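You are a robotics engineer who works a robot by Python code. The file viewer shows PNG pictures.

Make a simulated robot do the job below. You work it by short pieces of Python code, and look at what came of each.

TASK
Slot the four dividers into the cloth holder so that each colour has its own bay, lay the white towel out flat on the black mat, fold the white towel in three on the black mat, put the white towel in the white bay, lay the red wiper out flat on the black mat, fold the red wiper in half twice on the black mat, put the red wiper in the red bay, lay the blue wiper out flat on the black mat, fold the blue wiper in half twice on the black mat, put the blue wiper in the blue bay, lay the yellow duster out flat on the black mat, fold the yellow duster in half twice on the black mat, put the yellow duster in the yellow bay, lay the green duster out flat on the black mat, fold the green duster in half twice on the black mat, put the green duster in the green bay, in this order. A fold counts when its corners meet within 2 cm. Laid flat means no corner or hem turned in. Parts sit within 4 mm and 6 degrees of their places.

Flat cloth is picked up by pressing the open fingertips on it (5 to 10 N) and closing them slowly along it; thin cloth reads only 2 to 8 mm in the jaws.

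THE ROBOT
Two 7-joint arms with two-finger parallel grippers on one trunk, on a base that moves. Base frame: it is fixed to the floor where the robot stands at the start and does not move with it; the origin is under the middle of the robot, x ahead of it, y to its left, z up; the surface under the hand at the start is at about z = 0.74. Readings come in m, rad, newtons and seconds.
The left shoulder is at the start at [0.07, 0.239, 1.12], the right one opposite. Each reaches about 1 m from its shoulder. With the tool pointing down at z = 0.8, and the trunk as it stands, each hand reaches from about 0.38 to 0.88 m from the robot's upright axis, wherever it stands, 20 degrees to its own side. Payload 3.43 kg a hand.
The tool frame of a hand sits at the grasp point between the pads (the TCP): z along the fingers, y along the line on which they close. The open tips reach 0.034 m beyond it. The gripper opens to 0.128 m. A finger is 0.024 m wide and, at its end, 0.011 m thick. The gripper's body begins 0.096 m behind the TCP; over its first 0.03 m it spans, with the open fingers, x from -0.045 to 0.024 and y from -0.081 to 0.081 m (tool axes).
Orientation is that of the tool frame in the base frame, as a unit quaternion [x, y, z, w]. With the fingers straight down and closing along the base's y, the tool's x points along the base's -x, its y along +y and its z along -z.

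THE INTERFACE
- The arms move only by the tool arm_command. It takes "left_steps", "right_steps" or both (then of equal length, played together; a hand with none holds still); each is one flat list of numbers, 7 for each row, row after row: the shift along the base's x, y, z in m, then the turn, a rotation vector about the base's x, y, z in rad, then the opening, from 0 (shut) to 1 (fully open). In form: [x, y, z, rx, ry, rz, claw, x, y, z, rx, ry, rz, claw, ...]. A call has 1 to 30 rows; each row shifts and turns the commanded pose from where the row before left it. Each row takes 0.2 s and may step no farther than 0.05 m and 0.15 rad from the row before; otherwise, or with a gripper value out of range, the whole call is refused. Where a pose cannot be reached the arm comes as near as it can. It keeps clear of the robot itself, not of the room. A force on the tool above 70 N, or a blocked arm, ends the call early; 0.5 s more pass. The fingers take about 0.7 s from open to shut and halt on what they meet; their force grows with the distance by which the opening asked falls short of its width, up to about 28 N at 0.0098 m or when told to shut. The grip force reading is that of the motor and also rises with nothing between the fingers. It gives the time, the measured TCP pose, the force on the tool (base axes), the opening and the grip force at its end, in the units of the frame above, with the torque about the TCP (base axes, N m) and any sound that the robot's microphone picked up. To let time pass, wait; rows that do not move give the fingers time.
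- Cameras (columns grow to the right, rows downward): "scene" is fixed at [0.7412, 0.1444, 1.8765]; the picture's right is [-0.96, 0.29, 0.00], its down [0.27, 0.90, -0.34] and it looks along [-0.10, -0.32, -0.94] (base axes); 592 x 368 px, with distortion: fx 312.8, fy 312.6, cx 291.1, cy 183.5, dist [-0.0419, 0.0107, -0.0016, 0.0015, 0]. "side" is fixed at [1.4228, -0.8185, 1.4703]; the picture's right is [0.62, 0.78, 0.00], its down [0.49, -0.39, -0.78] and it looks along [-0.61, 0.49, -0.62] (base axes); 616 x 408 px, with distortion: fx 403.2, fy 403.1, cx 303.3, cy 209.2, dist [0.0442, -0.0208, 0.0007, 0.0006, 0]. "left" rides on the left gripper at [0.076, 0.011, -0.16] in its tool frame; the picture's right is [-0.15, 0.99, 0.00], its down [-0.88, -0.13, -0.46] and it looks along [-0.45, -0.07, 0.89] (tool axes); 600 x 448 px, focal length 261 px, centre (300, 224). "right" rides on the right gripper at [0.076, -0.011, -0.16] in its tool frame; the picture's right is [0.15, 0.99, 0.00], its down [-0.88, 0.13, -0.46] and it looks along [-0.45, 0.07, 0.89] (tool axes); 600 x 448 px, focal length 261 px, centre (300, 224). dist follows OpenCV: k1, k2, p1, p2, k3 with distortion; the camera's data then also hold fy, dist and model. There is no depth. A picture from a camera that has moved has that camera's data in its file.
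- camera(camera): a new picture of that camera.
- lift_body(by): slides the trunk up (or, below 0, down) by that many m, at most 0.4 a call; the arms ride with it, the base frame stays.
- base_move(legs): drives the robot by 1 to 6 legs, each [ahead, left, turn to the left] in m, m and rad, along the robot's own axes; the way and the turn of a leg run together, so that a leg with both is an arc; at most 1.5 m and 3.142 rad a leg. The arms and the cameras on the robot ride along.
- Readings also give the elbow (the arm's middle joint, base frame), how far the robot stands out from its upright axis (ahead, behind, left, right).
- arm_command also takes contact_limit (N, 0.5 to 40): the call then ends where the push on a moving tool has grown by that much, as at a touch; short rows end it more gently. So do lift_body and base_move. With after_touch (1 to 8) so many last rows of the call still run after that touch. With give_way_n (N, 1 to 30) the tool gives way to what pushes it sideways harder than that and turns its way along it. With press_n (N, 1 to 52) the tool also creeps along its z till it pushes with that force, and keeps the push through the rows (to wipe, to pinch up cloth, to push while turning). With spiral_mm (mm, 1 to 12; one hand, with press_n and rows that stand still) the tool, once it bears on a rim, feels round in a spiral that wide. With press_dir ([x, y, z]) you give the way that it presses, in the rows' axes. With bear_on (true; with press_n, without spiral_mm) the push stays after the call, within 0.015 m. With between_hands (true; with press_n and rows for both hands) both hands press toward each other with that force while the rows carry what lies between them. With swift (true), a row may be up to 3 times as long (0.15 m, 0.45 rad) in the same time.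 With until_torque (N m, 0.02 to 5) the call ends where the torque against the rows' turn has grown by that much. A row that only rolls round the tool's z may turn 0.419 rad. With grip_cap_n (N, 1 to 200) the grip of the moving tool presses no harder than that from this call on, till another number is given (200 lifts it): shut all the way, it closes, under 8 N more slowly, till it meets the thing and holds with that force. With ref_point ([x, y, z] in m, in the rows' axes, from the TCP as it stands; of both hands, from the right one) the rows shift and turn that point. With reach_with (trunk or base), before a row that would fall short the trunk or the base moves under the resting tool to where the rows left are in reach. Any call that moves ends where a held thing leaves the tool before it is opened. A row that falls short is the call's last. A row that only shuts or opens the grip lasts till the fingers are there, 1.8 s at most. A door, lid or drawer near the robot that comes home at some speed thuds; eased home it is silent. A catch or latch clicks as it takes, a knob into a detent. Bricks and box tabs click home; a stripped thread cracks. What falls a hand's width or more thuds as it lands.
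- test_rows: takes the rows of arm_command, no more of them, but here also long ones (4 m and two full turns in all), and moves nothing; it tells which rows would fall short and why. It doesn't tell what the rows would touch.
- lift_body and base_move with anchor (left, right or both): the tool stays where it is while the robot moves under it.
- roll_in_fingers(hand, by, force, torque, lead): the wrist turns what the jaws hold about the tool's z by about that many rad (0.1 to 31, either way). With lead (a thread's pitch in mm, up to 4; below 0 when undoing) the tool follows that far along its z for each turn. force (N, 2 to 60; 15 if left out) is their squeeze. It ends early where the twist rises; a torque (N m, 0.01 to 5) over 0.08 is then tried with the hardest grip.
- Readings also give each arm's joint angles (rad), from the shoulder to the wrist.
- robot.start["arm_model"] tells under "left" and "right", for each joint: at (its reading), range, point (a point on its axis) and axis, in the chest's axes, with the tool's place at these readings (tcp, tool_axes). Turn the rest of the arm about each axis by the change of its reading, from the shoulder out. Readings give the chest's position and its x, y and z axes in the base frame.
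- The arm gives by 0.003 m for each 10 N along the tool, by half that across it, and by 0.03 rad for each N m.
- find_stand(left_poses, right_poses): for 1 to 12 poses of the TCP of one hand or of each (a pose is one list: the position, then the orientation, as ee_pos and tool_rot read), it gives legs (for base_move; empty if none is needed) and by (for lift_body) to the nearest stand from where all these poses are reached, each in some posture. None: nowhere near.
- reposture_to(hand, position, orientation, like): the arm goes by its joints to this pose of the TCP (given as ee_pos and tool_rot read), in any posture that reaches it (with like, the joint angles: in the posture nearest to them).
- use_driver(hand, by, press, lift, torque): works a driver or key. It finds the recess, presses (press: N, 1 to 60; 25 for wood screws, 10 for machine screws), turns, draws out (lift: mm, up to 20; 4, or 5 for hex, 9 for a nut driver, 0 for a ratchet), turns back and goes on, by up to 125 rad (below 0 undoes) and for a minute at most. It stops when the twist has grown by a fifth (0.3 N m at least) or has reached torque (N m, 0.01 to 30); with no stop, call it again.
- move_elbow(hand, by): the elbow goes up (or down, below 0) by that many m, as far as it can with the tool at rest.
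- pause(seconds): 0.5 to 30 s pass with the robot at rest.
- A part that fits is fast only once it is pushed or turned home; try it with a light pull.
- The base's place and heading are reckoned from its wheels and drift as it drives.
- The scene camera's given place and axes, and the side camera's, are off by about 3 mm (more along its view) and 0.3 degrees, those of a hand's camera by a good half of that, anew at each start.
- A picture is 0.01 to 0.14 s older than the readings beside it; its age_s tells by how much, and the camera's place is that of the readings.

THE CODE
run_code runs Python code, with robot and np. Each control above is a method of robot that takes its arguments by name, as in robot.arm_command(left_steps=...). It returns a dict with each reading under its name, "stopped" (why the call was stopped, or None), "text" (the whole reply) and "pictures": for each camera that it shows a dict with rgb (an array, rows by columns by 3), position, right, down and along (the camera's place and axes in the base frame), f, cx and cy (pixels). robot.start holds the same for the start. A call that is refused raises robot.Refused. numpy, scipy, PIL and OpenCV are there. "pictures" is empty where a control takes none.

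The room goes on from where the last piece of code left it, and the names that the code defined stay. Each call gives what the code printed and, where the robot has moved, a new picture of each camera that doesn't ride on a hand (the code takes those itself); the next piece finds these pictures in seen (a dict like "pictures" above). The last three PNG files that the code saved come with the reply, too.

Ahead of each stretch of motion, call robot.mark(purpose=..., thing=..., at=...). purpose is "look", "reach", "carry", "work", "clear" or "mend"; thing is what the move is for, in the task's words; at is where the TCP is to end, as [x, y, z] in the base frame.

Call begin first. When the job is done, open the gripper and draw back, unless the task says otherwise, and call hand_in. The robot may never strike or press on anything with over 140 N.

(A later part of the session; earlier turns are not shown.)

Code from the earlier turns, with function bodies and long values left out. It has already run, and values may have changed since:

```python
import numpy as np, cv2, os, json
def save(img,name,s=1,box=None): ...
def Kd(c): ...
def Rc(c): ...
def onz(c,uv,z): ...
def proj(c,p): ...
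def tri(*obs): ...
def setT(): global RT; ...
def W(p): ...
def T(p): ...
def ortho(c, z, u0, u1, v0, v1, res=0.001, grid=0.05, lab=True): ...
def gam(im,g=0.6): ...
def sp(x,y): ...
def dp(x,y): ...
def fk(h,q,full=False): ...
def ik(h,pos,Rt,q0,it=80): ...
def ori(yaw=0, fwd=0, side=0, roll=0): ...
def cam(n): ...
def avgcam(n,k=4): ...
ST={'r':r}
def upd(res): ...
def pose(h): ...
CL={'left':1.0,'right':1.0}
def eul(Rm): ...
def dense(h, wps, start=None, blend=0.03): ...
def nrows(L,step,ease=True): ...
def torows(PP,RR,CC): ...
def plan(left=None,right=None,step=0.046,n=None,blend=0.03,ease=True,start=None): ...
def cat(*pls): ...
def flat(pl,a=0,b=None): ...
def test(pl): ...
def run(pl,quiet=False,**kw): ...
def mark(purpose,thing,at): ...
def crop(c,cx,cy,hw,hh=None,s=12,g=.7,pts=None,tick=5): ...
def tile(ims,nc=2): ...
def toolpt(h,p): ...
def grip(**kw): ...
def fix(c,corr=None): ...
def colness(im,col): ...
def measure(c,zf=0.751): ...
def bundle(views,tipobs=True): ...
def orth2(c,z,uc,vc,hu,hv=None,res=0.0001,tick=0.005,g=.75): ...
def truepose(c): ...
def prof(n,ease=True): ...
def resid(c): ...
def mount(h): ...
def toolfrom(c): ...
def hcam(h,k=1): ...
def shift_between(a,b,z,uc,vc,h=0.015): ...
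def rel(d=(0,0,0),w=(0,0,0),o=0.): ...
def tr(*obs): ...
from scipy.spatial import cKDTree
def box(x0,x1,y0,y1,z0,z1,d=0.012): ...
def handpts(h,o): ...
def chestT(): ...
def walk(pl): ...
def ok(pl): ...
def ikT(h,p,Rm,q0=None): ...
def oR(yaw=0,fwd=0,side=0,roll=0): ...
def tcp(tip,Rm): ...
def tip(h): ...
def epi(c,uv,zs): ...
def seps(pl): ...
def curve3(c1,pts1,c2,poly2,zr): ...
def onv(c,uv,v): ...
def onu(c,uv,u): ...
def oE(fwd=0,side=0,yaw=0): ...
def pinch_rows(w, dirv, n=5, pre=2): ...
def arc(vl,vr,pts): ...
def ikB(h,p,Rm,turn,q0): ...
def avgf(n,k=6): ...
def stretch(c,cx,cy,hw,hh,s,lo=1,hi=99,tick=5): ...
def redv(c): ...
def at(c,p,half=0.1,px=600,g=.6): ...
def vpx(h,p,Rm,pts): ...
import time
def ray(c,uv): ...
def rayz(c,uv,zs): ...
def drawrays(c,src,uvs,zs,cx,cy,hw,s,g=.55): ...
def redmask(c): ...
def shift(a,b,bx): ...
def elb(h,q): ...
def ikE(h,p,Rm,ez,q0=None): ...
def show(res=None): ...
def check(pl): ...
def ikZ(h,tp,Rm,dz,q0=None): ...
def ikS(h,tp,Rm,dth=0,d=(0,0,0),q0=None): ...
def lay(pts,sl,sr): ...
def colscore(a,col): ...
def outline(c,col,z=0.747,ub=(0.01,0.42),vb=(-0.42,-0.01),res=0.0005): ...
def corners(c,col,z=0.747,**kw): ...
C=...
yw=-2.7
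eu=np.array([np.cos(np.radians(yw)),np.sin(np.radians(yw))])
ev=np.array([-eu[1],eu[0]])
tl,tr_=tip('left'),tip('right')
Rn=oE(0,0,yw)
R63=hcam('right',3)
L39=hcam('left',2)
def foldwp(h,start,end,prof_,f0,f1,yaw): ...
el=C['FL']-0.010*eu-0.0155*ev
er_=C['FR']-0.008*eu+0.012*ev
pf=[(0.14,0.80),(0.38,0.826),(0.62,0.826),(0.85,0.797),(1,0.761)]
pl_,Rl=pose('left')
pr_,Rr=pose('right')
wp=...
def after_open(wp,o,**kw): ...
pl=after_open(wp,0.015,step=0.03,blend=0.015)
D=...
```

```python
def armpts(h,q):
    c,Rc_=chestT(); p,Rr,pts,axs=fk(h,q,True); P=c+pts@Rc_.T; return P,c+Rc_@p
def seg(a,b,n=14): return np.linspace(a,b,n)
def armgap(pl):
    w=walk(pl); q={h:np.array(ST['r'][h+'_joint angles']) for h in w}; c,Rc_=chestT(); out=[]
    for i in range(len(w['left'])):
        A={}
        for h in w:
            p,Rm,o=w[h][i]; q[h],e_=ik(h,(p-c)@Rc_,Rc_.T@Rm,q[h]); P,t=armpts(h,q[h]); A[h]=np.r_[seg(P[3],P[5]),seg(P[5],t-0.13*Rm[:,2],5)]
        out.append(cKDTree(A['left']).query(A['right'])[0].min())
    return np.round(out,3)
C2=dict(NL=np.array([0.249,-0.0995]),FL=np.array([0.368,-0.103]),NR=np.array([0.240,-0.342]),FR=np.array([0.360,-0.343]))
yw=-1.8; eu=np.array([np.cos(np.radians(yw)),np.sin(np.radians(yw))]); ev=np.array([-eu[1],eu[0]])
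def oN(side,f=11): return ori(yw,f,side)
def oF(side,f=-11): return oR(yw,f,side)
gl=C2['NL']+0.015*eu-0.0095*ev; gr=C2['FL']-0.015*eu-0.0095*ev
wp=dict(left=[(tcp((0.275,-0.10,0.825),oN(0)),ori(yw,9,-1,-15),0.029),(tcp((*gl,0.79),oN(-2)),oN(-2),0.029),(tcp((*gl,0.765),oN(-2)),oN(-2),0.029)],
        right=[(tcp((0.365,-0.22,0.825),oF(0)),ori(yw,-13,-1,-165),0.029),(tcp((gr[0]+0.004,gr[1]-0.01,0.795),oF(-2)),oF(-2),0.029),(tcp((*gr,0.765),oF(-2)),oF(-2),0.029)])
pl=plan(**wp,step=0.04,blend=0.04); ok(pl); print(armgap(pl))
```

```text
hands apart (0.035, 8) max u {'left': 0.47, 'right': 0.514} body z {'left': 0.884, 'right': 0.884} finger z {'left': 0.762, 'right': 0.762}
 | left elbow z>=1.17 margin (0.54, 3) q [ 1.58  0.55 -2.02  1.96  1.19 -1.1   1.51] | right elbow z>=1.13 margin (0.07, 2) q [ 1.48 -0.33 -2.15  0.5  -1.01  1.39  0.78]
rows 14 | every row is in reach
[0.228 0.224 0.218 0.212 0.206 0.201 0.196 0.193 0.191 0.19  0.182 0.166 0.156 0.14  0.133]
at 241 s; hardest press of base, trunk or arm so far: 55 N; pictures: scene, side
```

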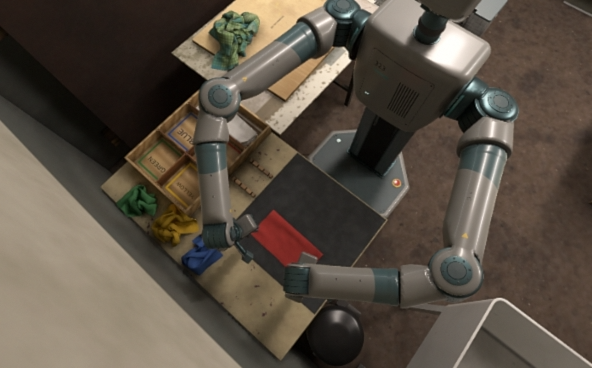

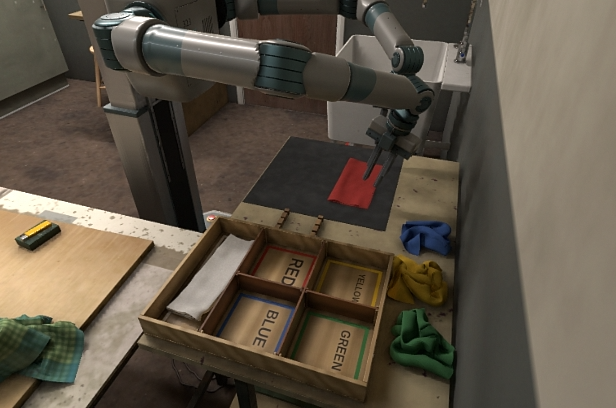

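```python
def fold2(start,end,of,pf,s0,s1):
    w=[]
    for t,z in pf:
        Rm=of(s0+(s1-s0)*t); p=np.array(start[:2])*(1-t)+np.array(end[:2])*t; w.append((tcp((*p,z),Rm),Rm,0))
    return w
sl=gl-0.0125*ev; sr=gr-0.0125*ev
el=C2['NR']+0.015*eu+0.014*ev; er_=C2['FR']-0.015*eu+0.014*ev
pf=[(0.02,0.775),(0.14,0.803),(0.38,0.828),(0.62,0.828),(0.85,0.80),(1,0.766)]
wp2={'left':wp['left'][:2]+[(tcp((*gl,0.748),oN(-2)),oN(-2),0.029)]+fold2(sl,el,oN,pf,-2,22),'right':wp['right'][:2]+[(tcp((*gr,0.748),oF(-2)),oF(-2),0.029)]+fold2(sr,er_,oF,pf,-2,22)}
pl2=plan(**wp2,n=30,blend=0.005,ease=False); ok(pl2); print(armgap(pl2))
```

```text
hands apart (0.036, 30) max u {'left': 0.47, 'right': 0.514} body z {'left': 0.848, 'right': 0.848} finger z {'left': 0.755, 'right': 0.747}
 | left elbow z>=1.15 margin (0.17, 2) q [ 1.53 -0.23 -2.03  1.34  1.45 -1.51  1.62] | right elbow z>=1.11 margin (0.06, 2) q [ 1.54  0.44 -2.03  1.28 -0.98  0.99  0.65]
rows 30 | every row is in reach
[0.228 0.223 0.218 0.214 0.21  0.206 0.203 0.2   0.197 0.195 0.194 0.193 0.193 0.194 0.183 0.17  0.162 0.153 0.144 0.124 0.132 0.138 0.142 0.146 0.148 0.148
 0.148 0.146 0.143 0.141 0.137]
at 241 s; hardest press of base, trunk or arm so far: 55 N; pictures: scene, side
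```

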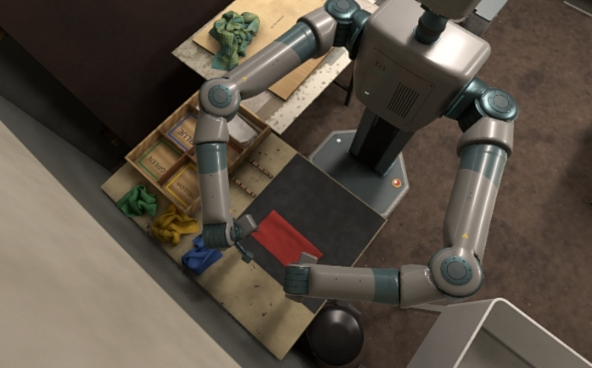

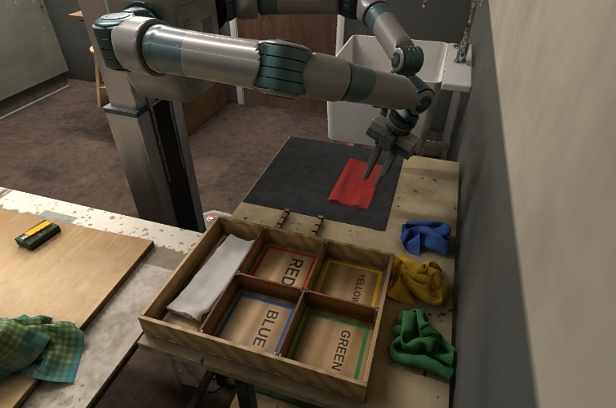

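```python
def oN(side,f=14): return ori(yw,f,side)
wp=dict(left=[(tcp((0.275,-0.10,0.82),oN(0)),ori(yw,11,-1,-15),0.029),(tcp((*gl,0.785),oN(-2)),oN(-2),0.029),(tcp((*gl,0.756),oN(-2)),oN(-2),0.029)],
        right=[(tcp((0.365,-0.22,0.825),oF(0)),ori(yw,-13,-1,-165),0.029),(tcp((gr[0]+0.003,gr[1]-0.006,0.79),oF(-2)),oF(-2),0.029),(tcp((*gr,0.753),oF(-2)),oF(-2),0.029)])
pl=plan(**wp,step=0.04,blend=0.03); print(armgap(pl))
if ok(pl):
    mark('reach','red wiper',wp['right'][-1][0]); run(pl)
    L42=hcam('left',2); R66=hcam('right',2); print(tip('left'),tip('right'),gl,gr)
    save(tile([crop(L42,300,185,50,s=8,tick=10),crop(R66,300,185,50,s=8,tick=10)],2),'t.png')
```

```text
[0.228 0.224 0.218 0.212 0.206 0.201 0.198 0.195 0.194 0.194 0.184 0.169 0.159 0.146 0.14 ]
hands apart (0.038, 8) max u {'left': 0.47, 'right': 0.514} body z {'left': 0.872, 'right': 0.872} finger z {'left': 0.752, 'right': 0.75}
 | left elbow z>=1.16 margin (0.5, 4) q [ 1.54  0.55 -2.02  1.99  1.08 -1.11  1.57] | right elbow z>=1.12 margin (0.06, 2) q [ 1.45 -0.34 -2.16  0.46 -1.01  1.39  0.76]
rows 14 | every row is in reach
t 245.4 stopped None
left [ 0.2556 -0.1073  0.7897] ZYX [ -1.97 -13.8   -1.86] F [-0.3  0.2  0.4] M [-0.01 -0.03  0.01] open 0.0288 gf 0.1 q [ 1.54  0.56 -2.01  2.    1.07 -1.13  1.58]
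right [ 0.3588 -0.1111  0.7885] ZYX [178.36 -11.06   1.99] F [-0.   0.5 -0.2] M [0.01 0.01 0.01] open 0.0286 gf 0.0 q [ 1.45 -0.33 -2.13  0.5  -1.04  1.39  0.78]
  >> left joints allow a turn about the tool's z of: [4.887, -1.571]
  >> right joints allow a turn about the tool's z of: [2.269, -3.665]
  >> hardest press of base, trunk or arm so far: 55 N
  >> stops so far: 1
elbows [0.14  0.207 1.161] [ 0.148 -0.308  1.125]
[ 0.2637 -0.1087  0.7567] [ 0.3522 -0.1121  0.7552] [ 0.2637 -0.1095] [ 0.3527 -0.112 ]
at 245 s; hardest press of base, trunk or arm so far: 55 N; pictures: scene, side, t.png
```

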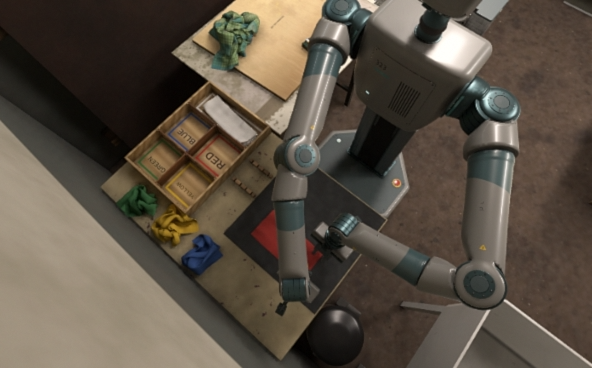

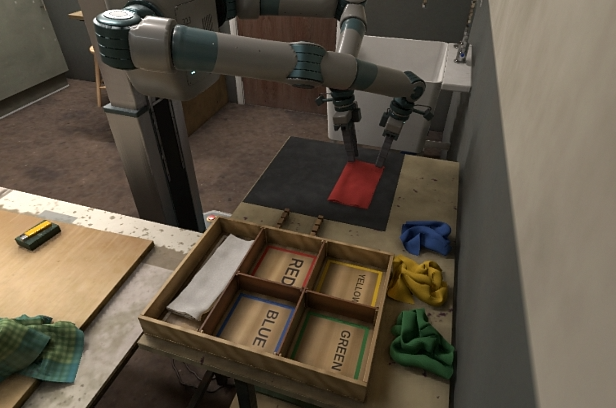

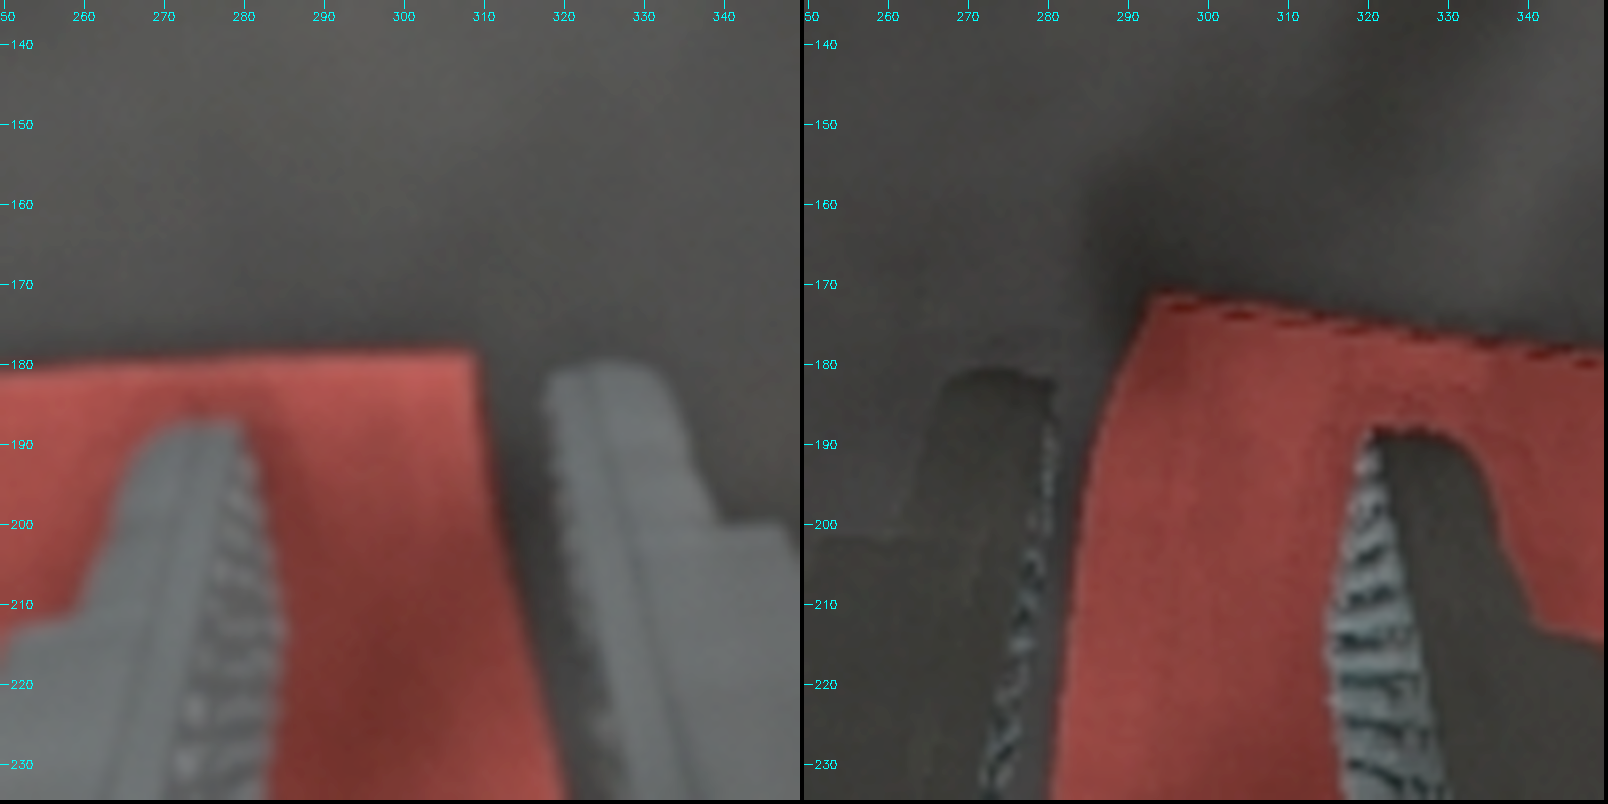

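```python
rows=pinch_rows(0.029,(*(-ev),0),n=6,pre=3)
run({'left':rows,'right':rows},press_n=6)
L43=hcam('left',2); R67=hcam('right',2); D=avgcam('side',4); print(tip('left'),tip('right'))
save(tile([crop(L43,300,185,45,s=7,tick=10),crop(R67,300,185,45,s=7,tick=10),crop(D,365,165,26,s=12)],3),'t.png')
```

```text
t 252.6 stopped None
left [ 0.2573 -0.1208  0.7793] ZYX [ -2.   -13.64  -1.57] F [-0.7  3.7  6. ] M [ 0.13  0.06 -0.02] open 0.0008 gf 0.6 q [ 1.51  0.52 -2.    1.96  1.07 -1.13  1.58]
right [ 0.3551 -0.1229  0.7785] ZYX [178.38 -10.78   1.83] F [0.6 0.8 5.9] M [ 0.06 -0.1   0.01] open 0.0 gf 21.8 q [ 1.46 -0.28 -2.13  0.61 -1.06  1.34  0.82]
  >> left joints allow a turn about the tool's z of: [4.887, -2.269]
  >> right joints allow a turn about the tool's z of: [2.269, -3.84]
  >> hardest press of base, trunk or arm so far: 55 N
  >> stops so far: 1
elbows [0.15  0.191 1.148] [ 0.158 -0.33   1.13 ]
[ 0.2653 -0.122   0.7463] [ 0.3487 -0.1238  0.7451]
at 253 s; hardest press of base, trunk or arm so far: 55 N; pictures: scene, side, t.png
```

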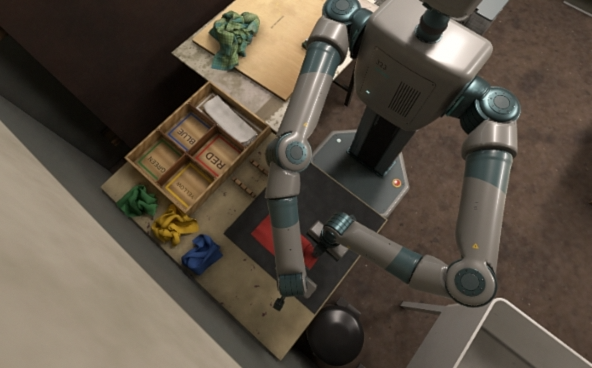

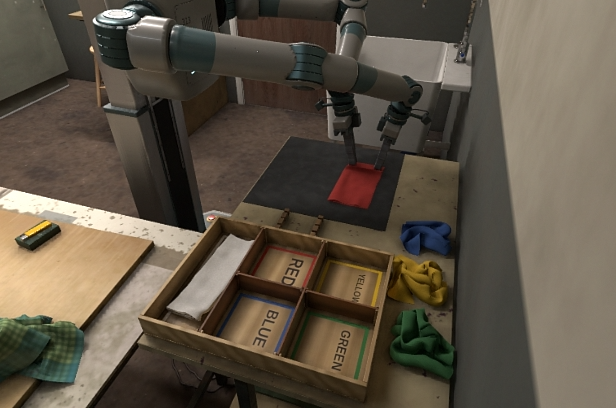

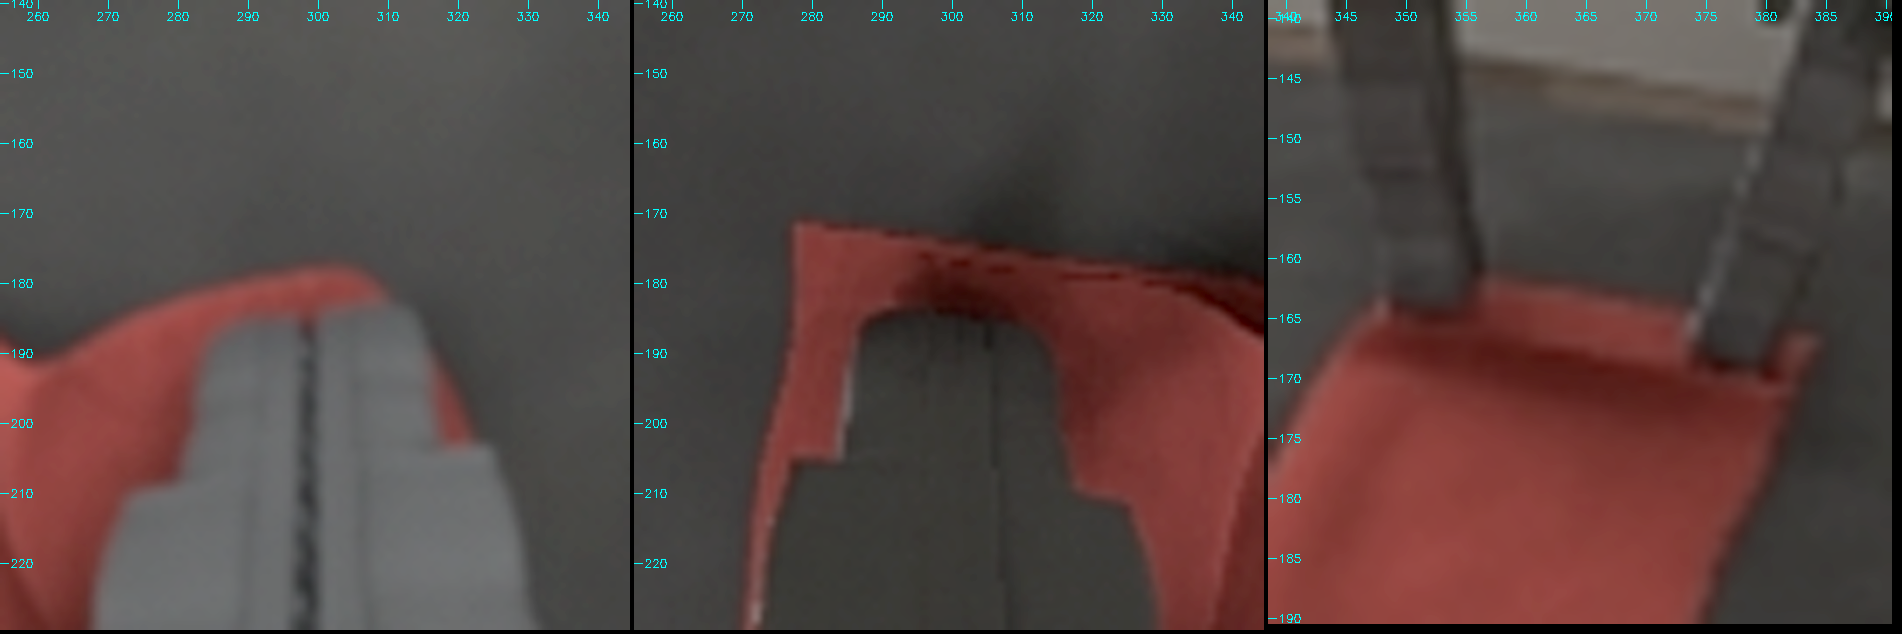

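```python
tl,tr_=tip('left'),tip('right')
mid=(C2['NL']+C2['FL'])/2; g2=mid+0.004*eu-0.012*ev
Rg=oR(yw,0,-4); Rp=ori(0,14,-16,-40)
wp=dict(left=[(tcp(tl+[-0.003,0.004,0.025],oN(-2)),oN(-2),0.004),(tcp((0.20,0.03,0.85),Rp),Rp,0.03)],
        right=[(tcp(tr_+[0.003,0.004,0.025],oF(-2)),oF(-2),0.004),(tcp((0.345,-0.118,0.785),oF(-3)),oF(-3,-9),0.02),(tcp((*g2,0.785),Rg),Rg,0.036)])
pl=plan(**wp,step=0.035,blend=0.015); print(armgap(pl))
if ok(pl):
    mark('mend','red wiper',wp['right'][-1][0]); run(pl)
    R68=hcam('right',3); L44=hcam('left',2); D=avgcam('side',4)
    save(tile([crop(R68,310,185,70,s=6,tick=10),crop(D,362,172,28,s=15)],2),'t.png'); save(L44['rgb'],'l.png',2)
```

```text
[0.141 0.142 0.156 0.176 0.185 0.192 0.2   0.209 0.218 0.226 0.23 ]
hands apart (0.049, 0) max u {'left': 0.282, 'right': 0.494} body z {'left': 0.863, 'right': 0.865} finger z {'left': 0.743, 'right': 0.742}
 | left elbow z>=1.15 margin (0.26, 4) q [ 1.82  1.1  -2.16  2.25  1.29 -0.87  0.48] | right elbow z>=1.12 margin (0.11, 2) q [ 1.67 -0.21 -2.2   1.13 -1.18  1.11  1.23]
rows 10 | every row is in reach
t 256.2 stopped None
left [0.1903 0.0403 0.8805] ZYX [-41.06 -21.25  -3.35] F [ 1.2 -0.  -0.4] M [-0.02 -0.01  0.  ] open 0.0295 gf 0.0 q [ 1.8   1.11 -2.15  2.26  1.27 -0.86  0.5 ]
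right [ 0.3118 -0.1106  0.8176] ZYX [178.06  -0.13   4.25] F [-0.1  0.6  0.3] M [-0.02  0.01  0.02] open 0.036 gf 0.0 q [ 1.65 -0.19 -2.14  1.14 -1.25  1.15  1.26]
  >> left joints allow a turn about the tool's z of: [3.491, -2.618]
  >> right joints allow a turn about the tool's z of: [1.92, -4.189]
  >> hardest press of base, trunk or arm so far: 55 N
  >> stops so far: 1
elbows [-0.026  0.376  1.22 ] [ 0.173 -0.368  1.204]
at 256 s; hardest press of base, trunk or arm so far: 55 N; pictures: scene, side, t.png, l.png
```

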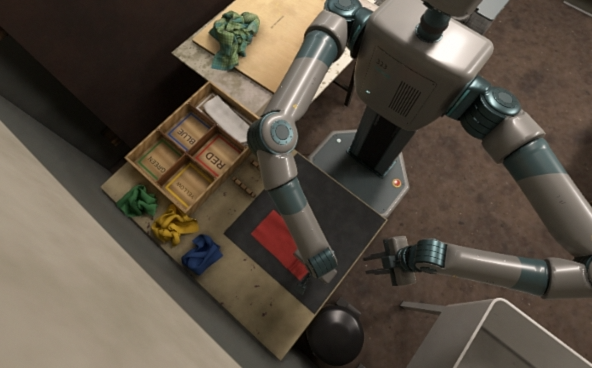

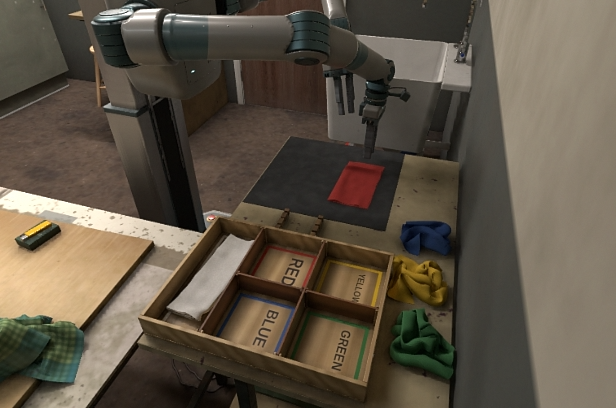

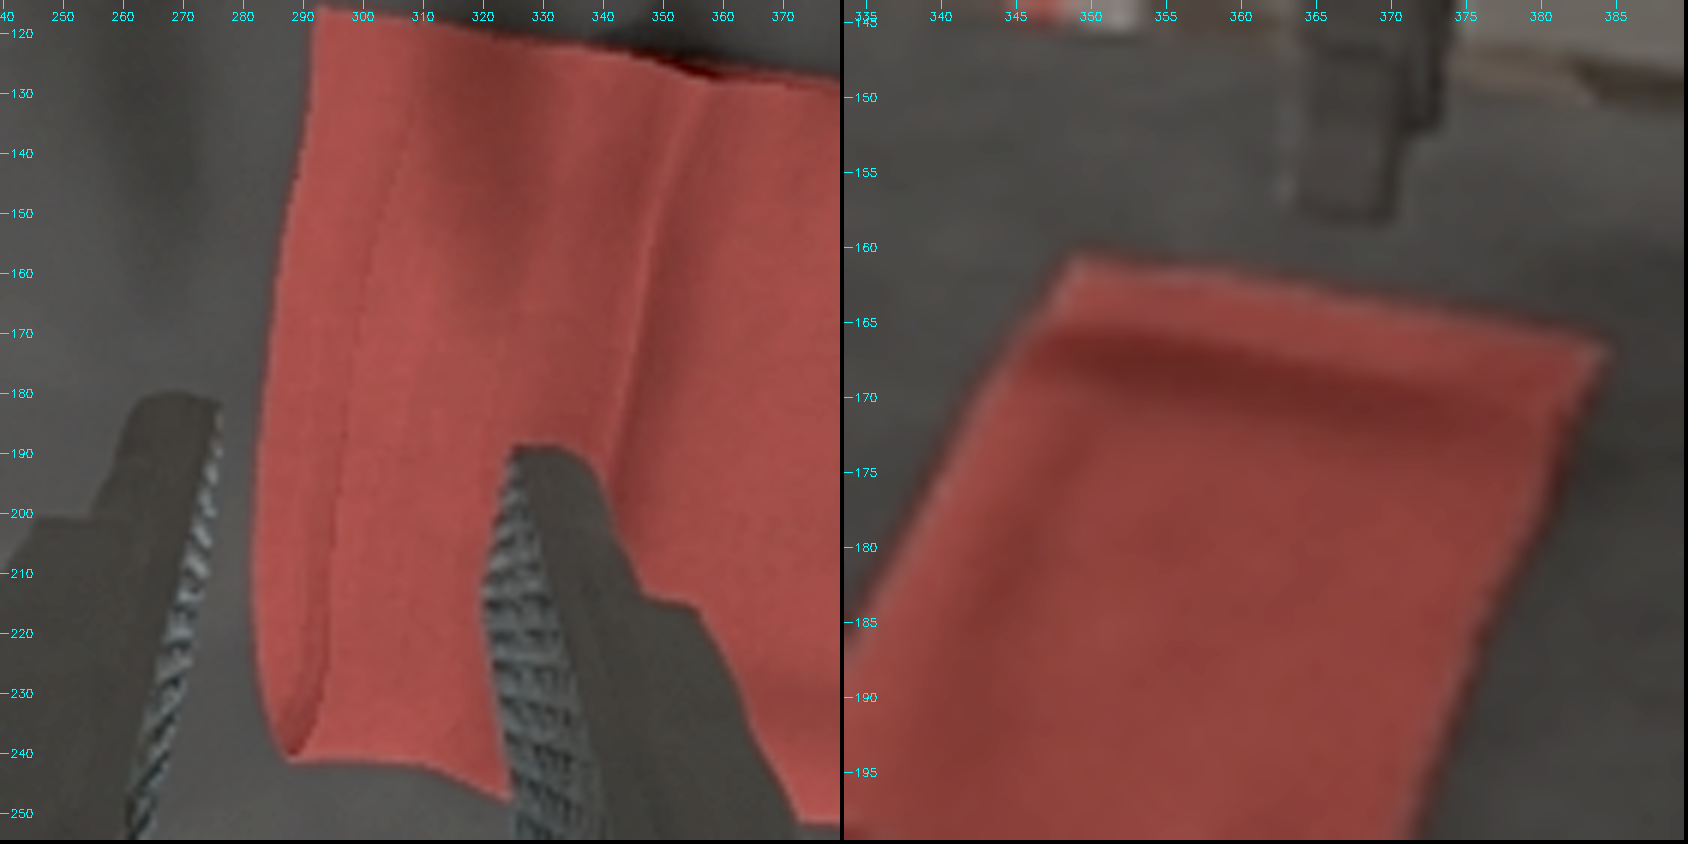

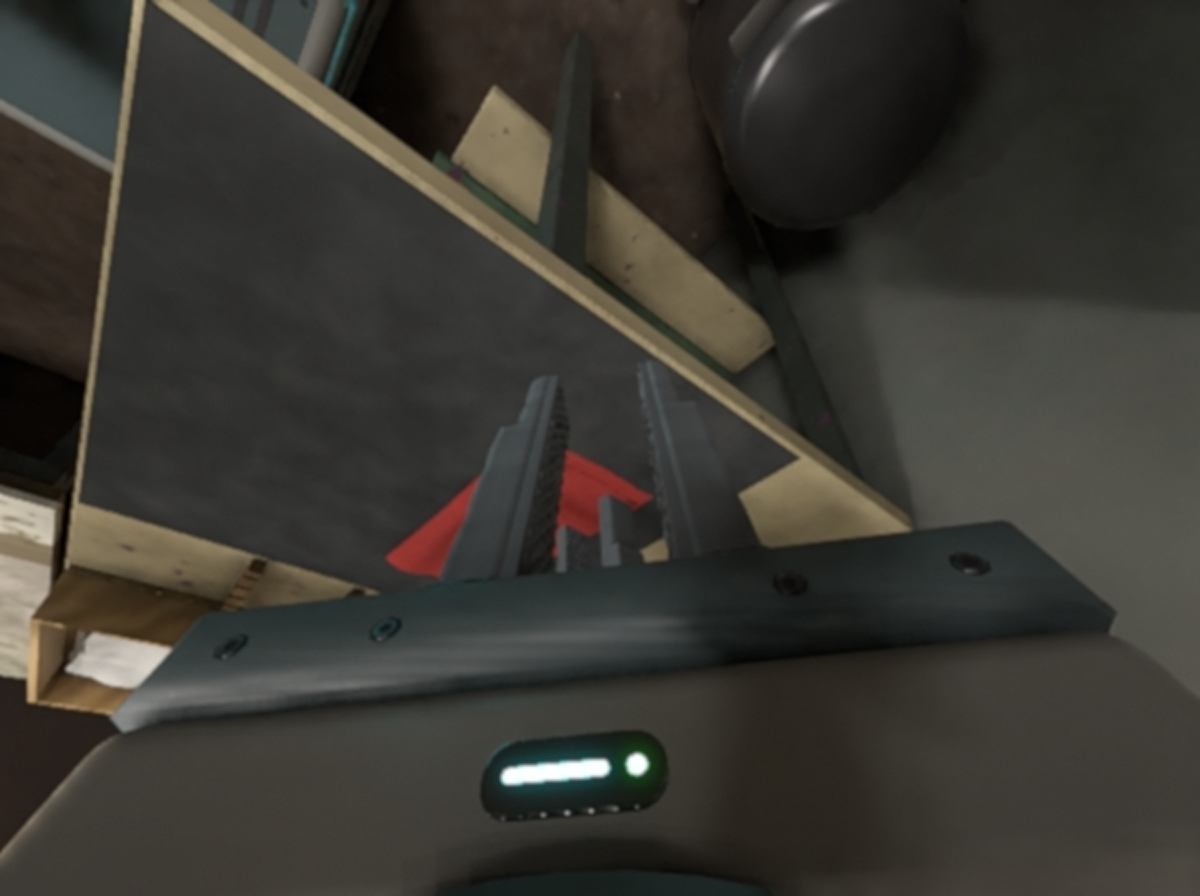

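```python
hb=T(onz(fix(R68),(283.5,178),0.7465)); ht=T(onz(fix(R68),(297.5,178),0.748)); print(hb,ht,T(onz(fix(R68),(343,178),0.757)))
vin=ht[1]-0.021; w0=0.038
Rg=oR(yw,0,-2.0); tp=np.array([0.312,vin+w0/2,0.7505])
pl=plan(right=[(tcp(tp,Rg),Rg,w0)],n=3)
mark('mend','red wiper',tcp(tp,Rg)); run(pl,quiet=True); print(tip('right'),tp)
rows=[rel(o=w0)]*2+[rel((0,0.0027,0),o=w0-0.0054),rel((0,0.0027,0),o=w0-0.0108)]
run({'right':rows},press_n=4)
R69=hcam('right',3); D=avgcam('side',4); print(tip('right'))
save(tile([crop(R69,310,185,70,s=6,tick=10),crop(D,362,172,28,s=15)],2),'t.png')
```

```text
[ 0.3154 -0.1019  0.7465] [ 0.317  -0.1144  0.748 ] [ 0.3236 -0.1536  0.757 ]
[ 0.3133 -0.1168  0.7497] [ 0.312  -0.1164  0.7505]
t 259.0 stopped None
left [0.1903 0.0405 0.8804] ZYX [-41.06 -21.25  -3.35] F [ 0.7 -1.1 -0.3] M [-0.02  0.   -0.01] open 0.0295 gf 0.1 q [ 1.8   1.11 -2.15  2.26  1.27 -0.86  0.5 ]
right [ 0.3128 -0.1114  0.7774] ZYX [178.17  -0.2    1.97] F [ 0.2 -0.6 -0.1] M [ 0.01  0.02 -0.02] open 0.0267 gf 0.1 q [ 1.58 -0.18 -2.16  1.11 -1.28  1.08  1.24]
  >> right joints allow a turn about the tool's z of: [1.92, -4.189]
  >> hardest press of base, trunk or arm so far: 55 N
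  >> stops so far: 1
elbows [-0.026  0.376  1.22 ] [ 0.176 -0.37   1.178]
[ 0.3126 -0.1125  0.7434]
at 259 s; hardest press of base, trunk or arm so far: 55 N; pictures: scene, side, t.png
```

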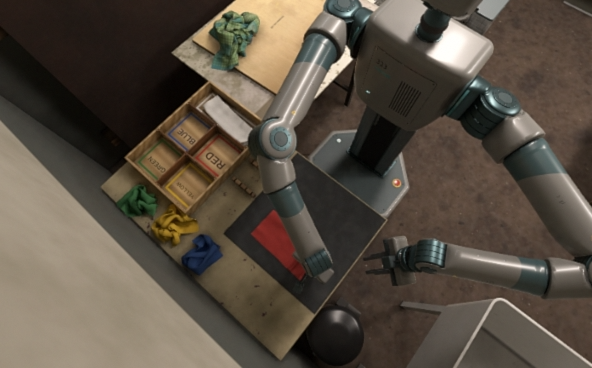

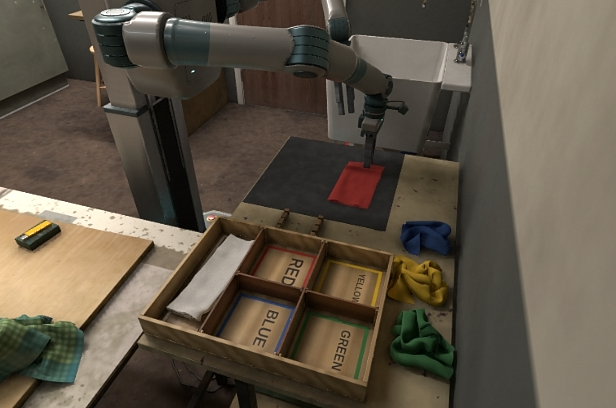

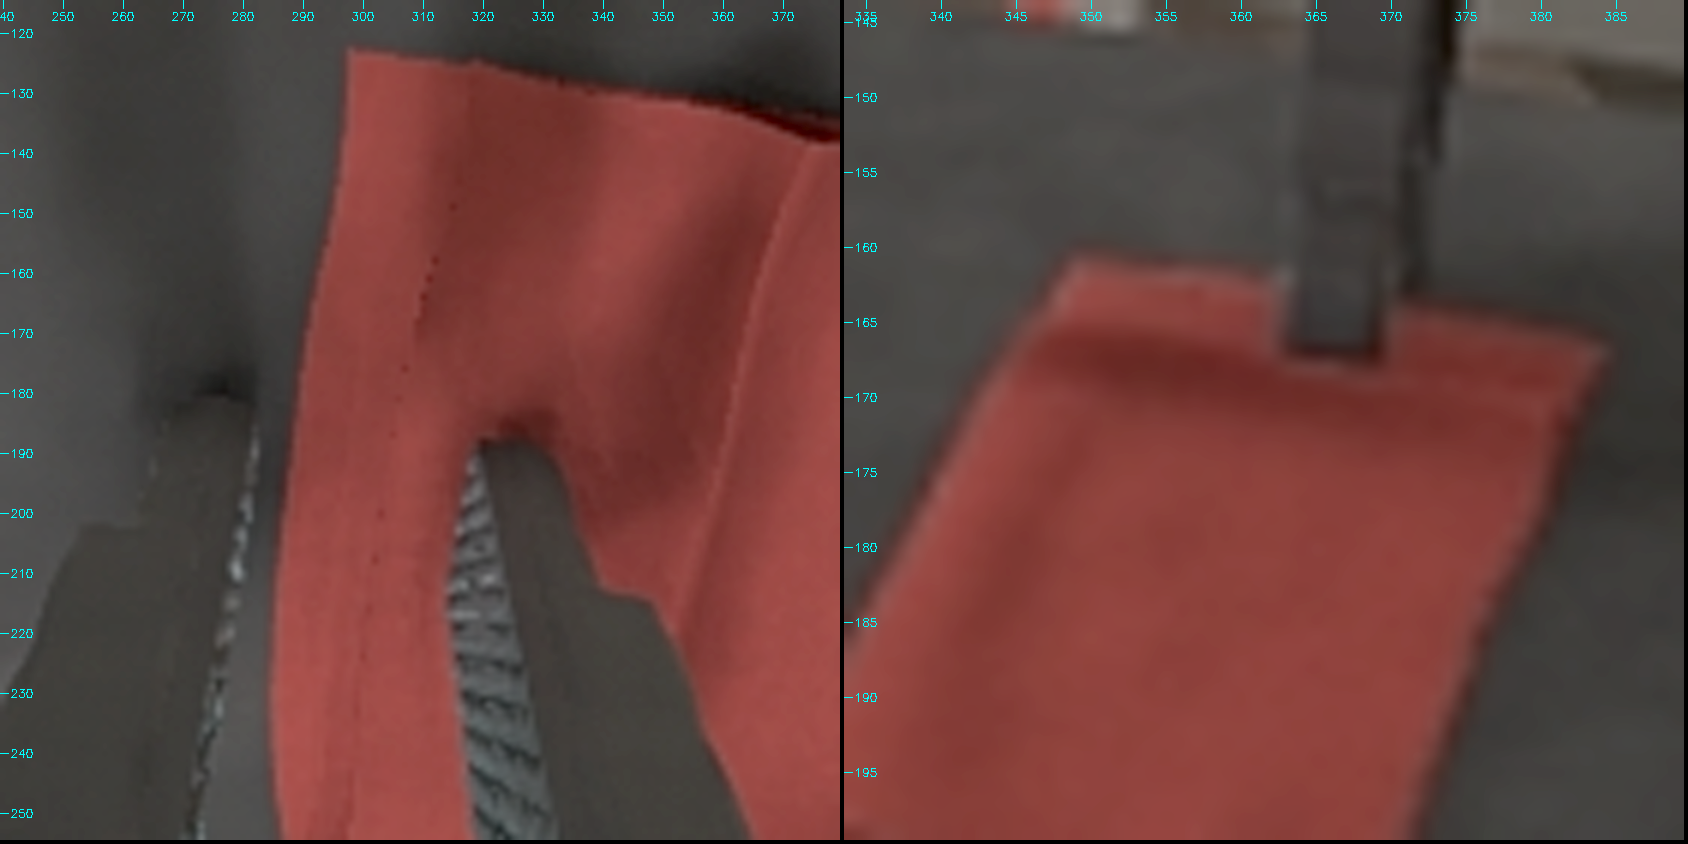

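```python
o_=CL['right']*0.128
rows=[rel(o=o_)]*3+[rel((0,0.0028,0),o=o_)]*4
run({'right':rows},press_n=5)
R69=hcam('right',3); D=avgcam('side',4); print(tip('right'))
save(tile([crop(R69,310,185,70,s=6,tick=10),crop(D,362,172,28,s=15)],2),'t.png')
```

```text
t 260.8 stopped None
left [0.1901 0.0402 0.8805] ZYX [-41.06 -21.25  -3.35] F [ 0.2 -0.2  0.1] M [ 0.03 -0.02 -0.01] open 0.0295 gf 0.1 q [ 1.8   1.11 -2.15  2.26  1.27 -0.86  0.49]
right [ 0.3136 -0.1013  0.777 ] ZYX [178.06  -0.29   2.3 ] F [-0.  -1.2  4.9] M [-0.18 -0.04  0.03] open 0.0273 gf 1.7 q [ 1.57 -0.21 -2.16  1.07 -1.28  1.1   1.23]
  >> right joints allow a turn about the tool's z of: [1.92, -4.189]
  >> hardest press of base, trunk or arm so far: 55 N
  >> stops so far: 1
elbows [-0.025  0.379  1.223] [ 0.172 -0.357  1.171]
[ 0.3134 -0.1026  0.743 ]
at 261 s; hardest press of base, trunk or arm so far: 55 N; pictures: scene, side, t.png
```

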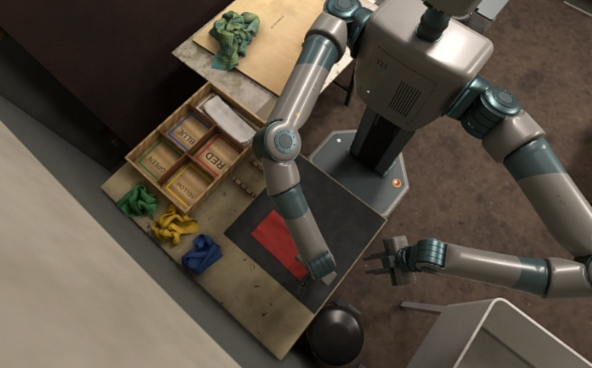

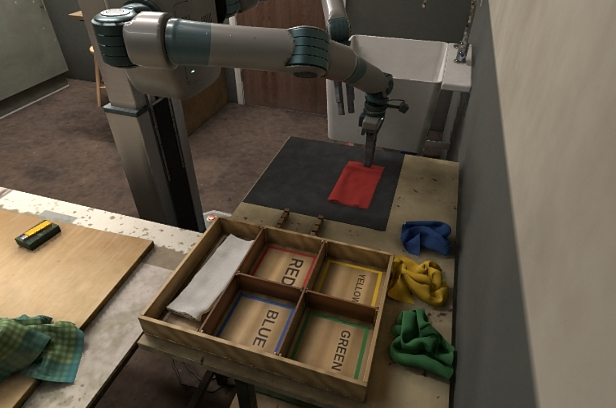

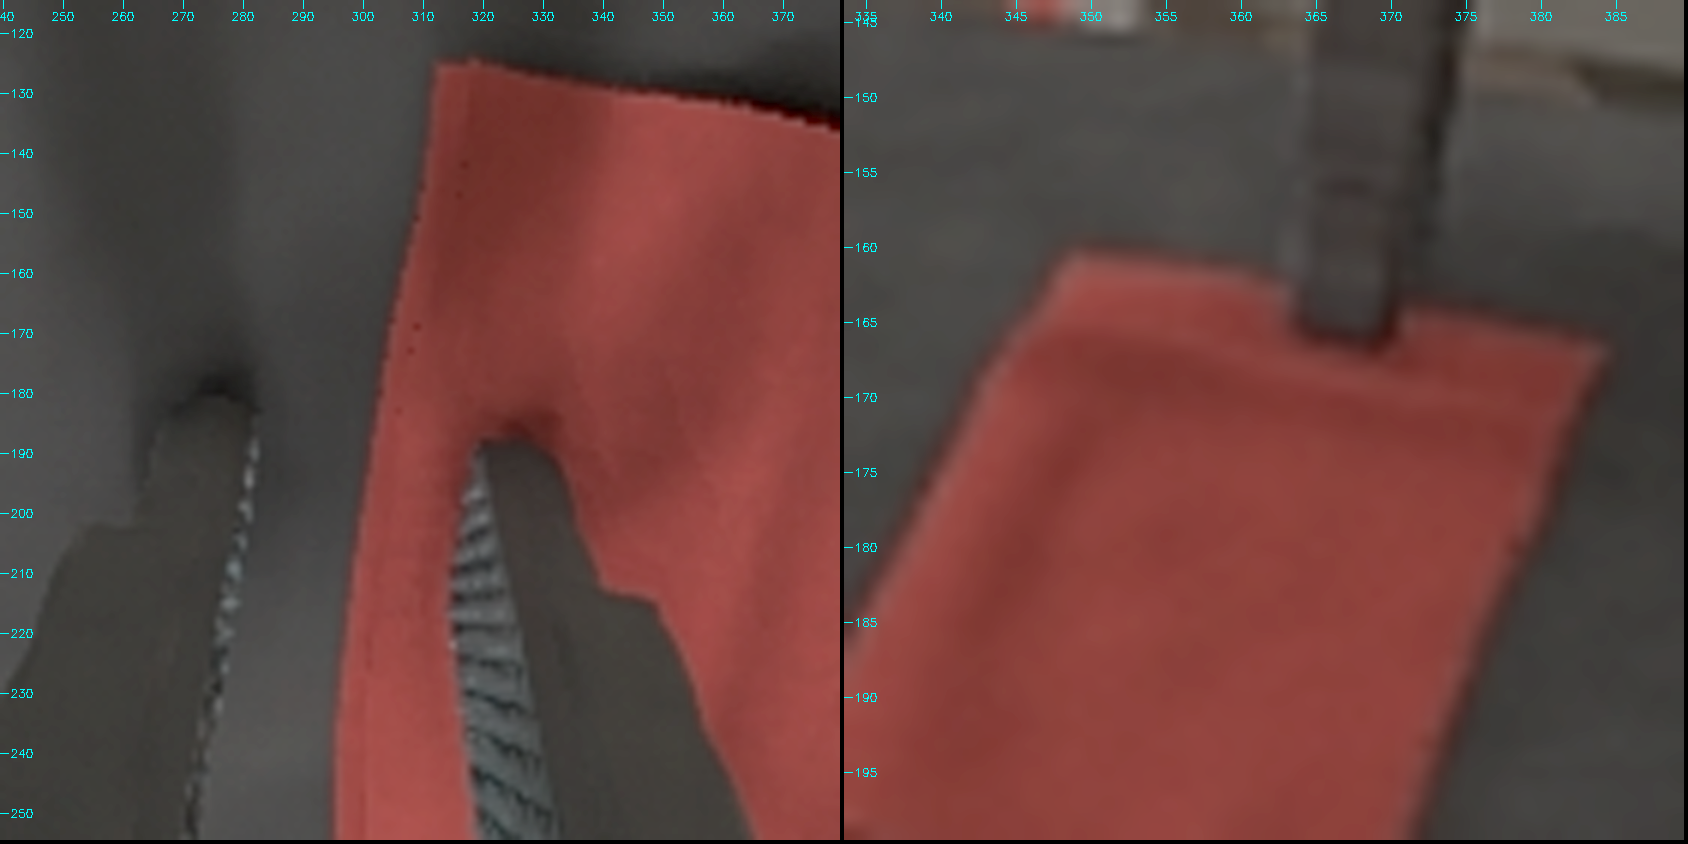

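```python
p,Rm=pose('right'); tp=tip('right'); Rg=oR(yw,0,-4.5)
pl=plan(right=[(tcp(tp+[0,-0.001,0.006],Rg),Rg,o_),(tcp(tp+[0,-0.0115,0.006],Rg),Rg,o_),(tcp(tp+[0,-0.0115,0.001],Rg),Rg,o_)],n=4,blend=0.003,ease=False)
mark('reach','red wiper',tcp(tp+[0,-0.0115,0],Rg)); run(pl,quiet=True)
run({'right':[rel(o=o_)]*3},press_n=7); R70=hcam('right',2); print(tip('right'))
save(crop(R70,305,190,45,s=9,tick=10),'t.png')
```

```text
t 262.7 stopped None
left [0.1899 0.0403 0.8806] ZYX [-41.06 -21.25  -3.35] F [-0.3 -0.4 -0.2] M [ 0.03 -0.02 -0.02] open 0.0295 gf 0.0 q [ 1.8   1.11 -2.15  2.26  1.26 -0.86  0.5 ]
right [ 0.3123 -0.1099  0.7779] ZYX [178.29   0.27   3.65] F [-0.7  0.9  7.2] M [0.17 0.06 0.01] open 0.027 gf 0.0 q [ 1.54 -0.19 -2.11  1.08 -1.36  1.14  1.26]
  >> right joints allow a turn about the tool's z of: [1.745, -4.189]
  >> hardest press of base, trunk or arm so far: 55 N
  >> stops so far: 1
elbows [-0.027  0.378  1.225] [ 0.176 -0.366  1.166]
[ 0.3124 -0.112   0.744 ]
at 263 s; hardest press of base, trunk or arm so far: 55 N; pictures: scene, side, t.png
```

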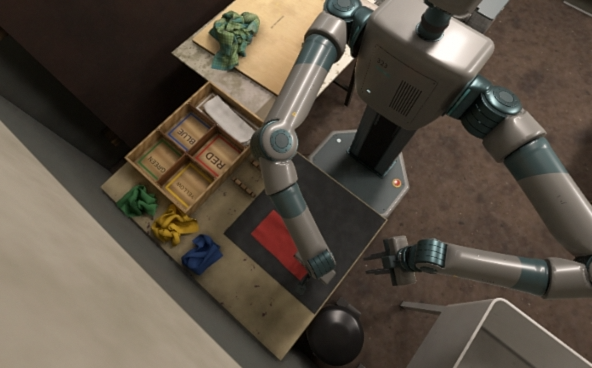

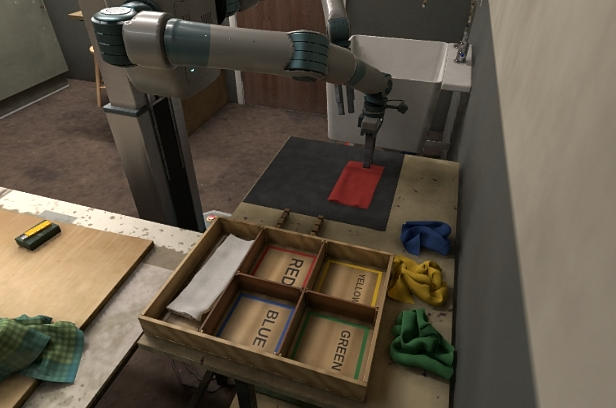

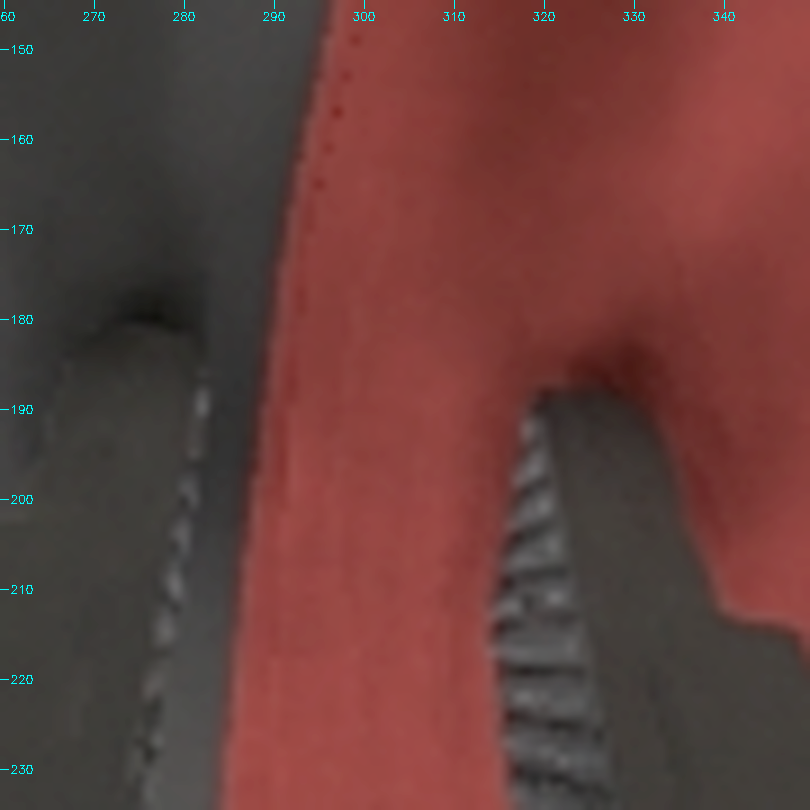

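```python
rows=pinch_rows(o_,(*(-ev),0),n=5,pre=0)
run({'right':rows},press_n=7); R70=hcam('right',2); D=avgcam('side',4); print(tip('right'))
save(tile([crop(R70,305,185,70,s=6,tick=10),crop(D,362,172,28,s=15)],2),'t.png')
```

```text
t 269.2 stopped None
left [0.1901 0.0404 0.8805] ZYX [-41.06 -21.25  -3.35] F [-0.1  0.1  0.1] M [ 0.02 -0.05 -0.01] open 0.0295 gf 0.0 q [ 1.8   1.11 -2.15  2.26  1.26 -0.86  0.5 ]
right [ 0.3117 -0.1204  0.7783] ZYX [178.32   0.13   3.73] F [-0.9  3.9  6.3] M [ 0.08  0.03 -0.04] open 0.0072 gf 10.4 q [ 1.55 -0.16 -2.11  1.12 -1.36  1.14  1.27]
  >> right joints allow a turn about the tool's z of: [1.745, -4.189]
  >> hardest press of base, trunk or arm so far: 55 N
  >> stops so far: 1
elbows [-0.023  0.376  1.225] [ 0.175 -0.379  1.171]
[ 0.3117 -0.1226  0.7444]
at 269 s; hardest press of base, trunk or arm so far: 55 N; pictures: scene, side, t.png
```

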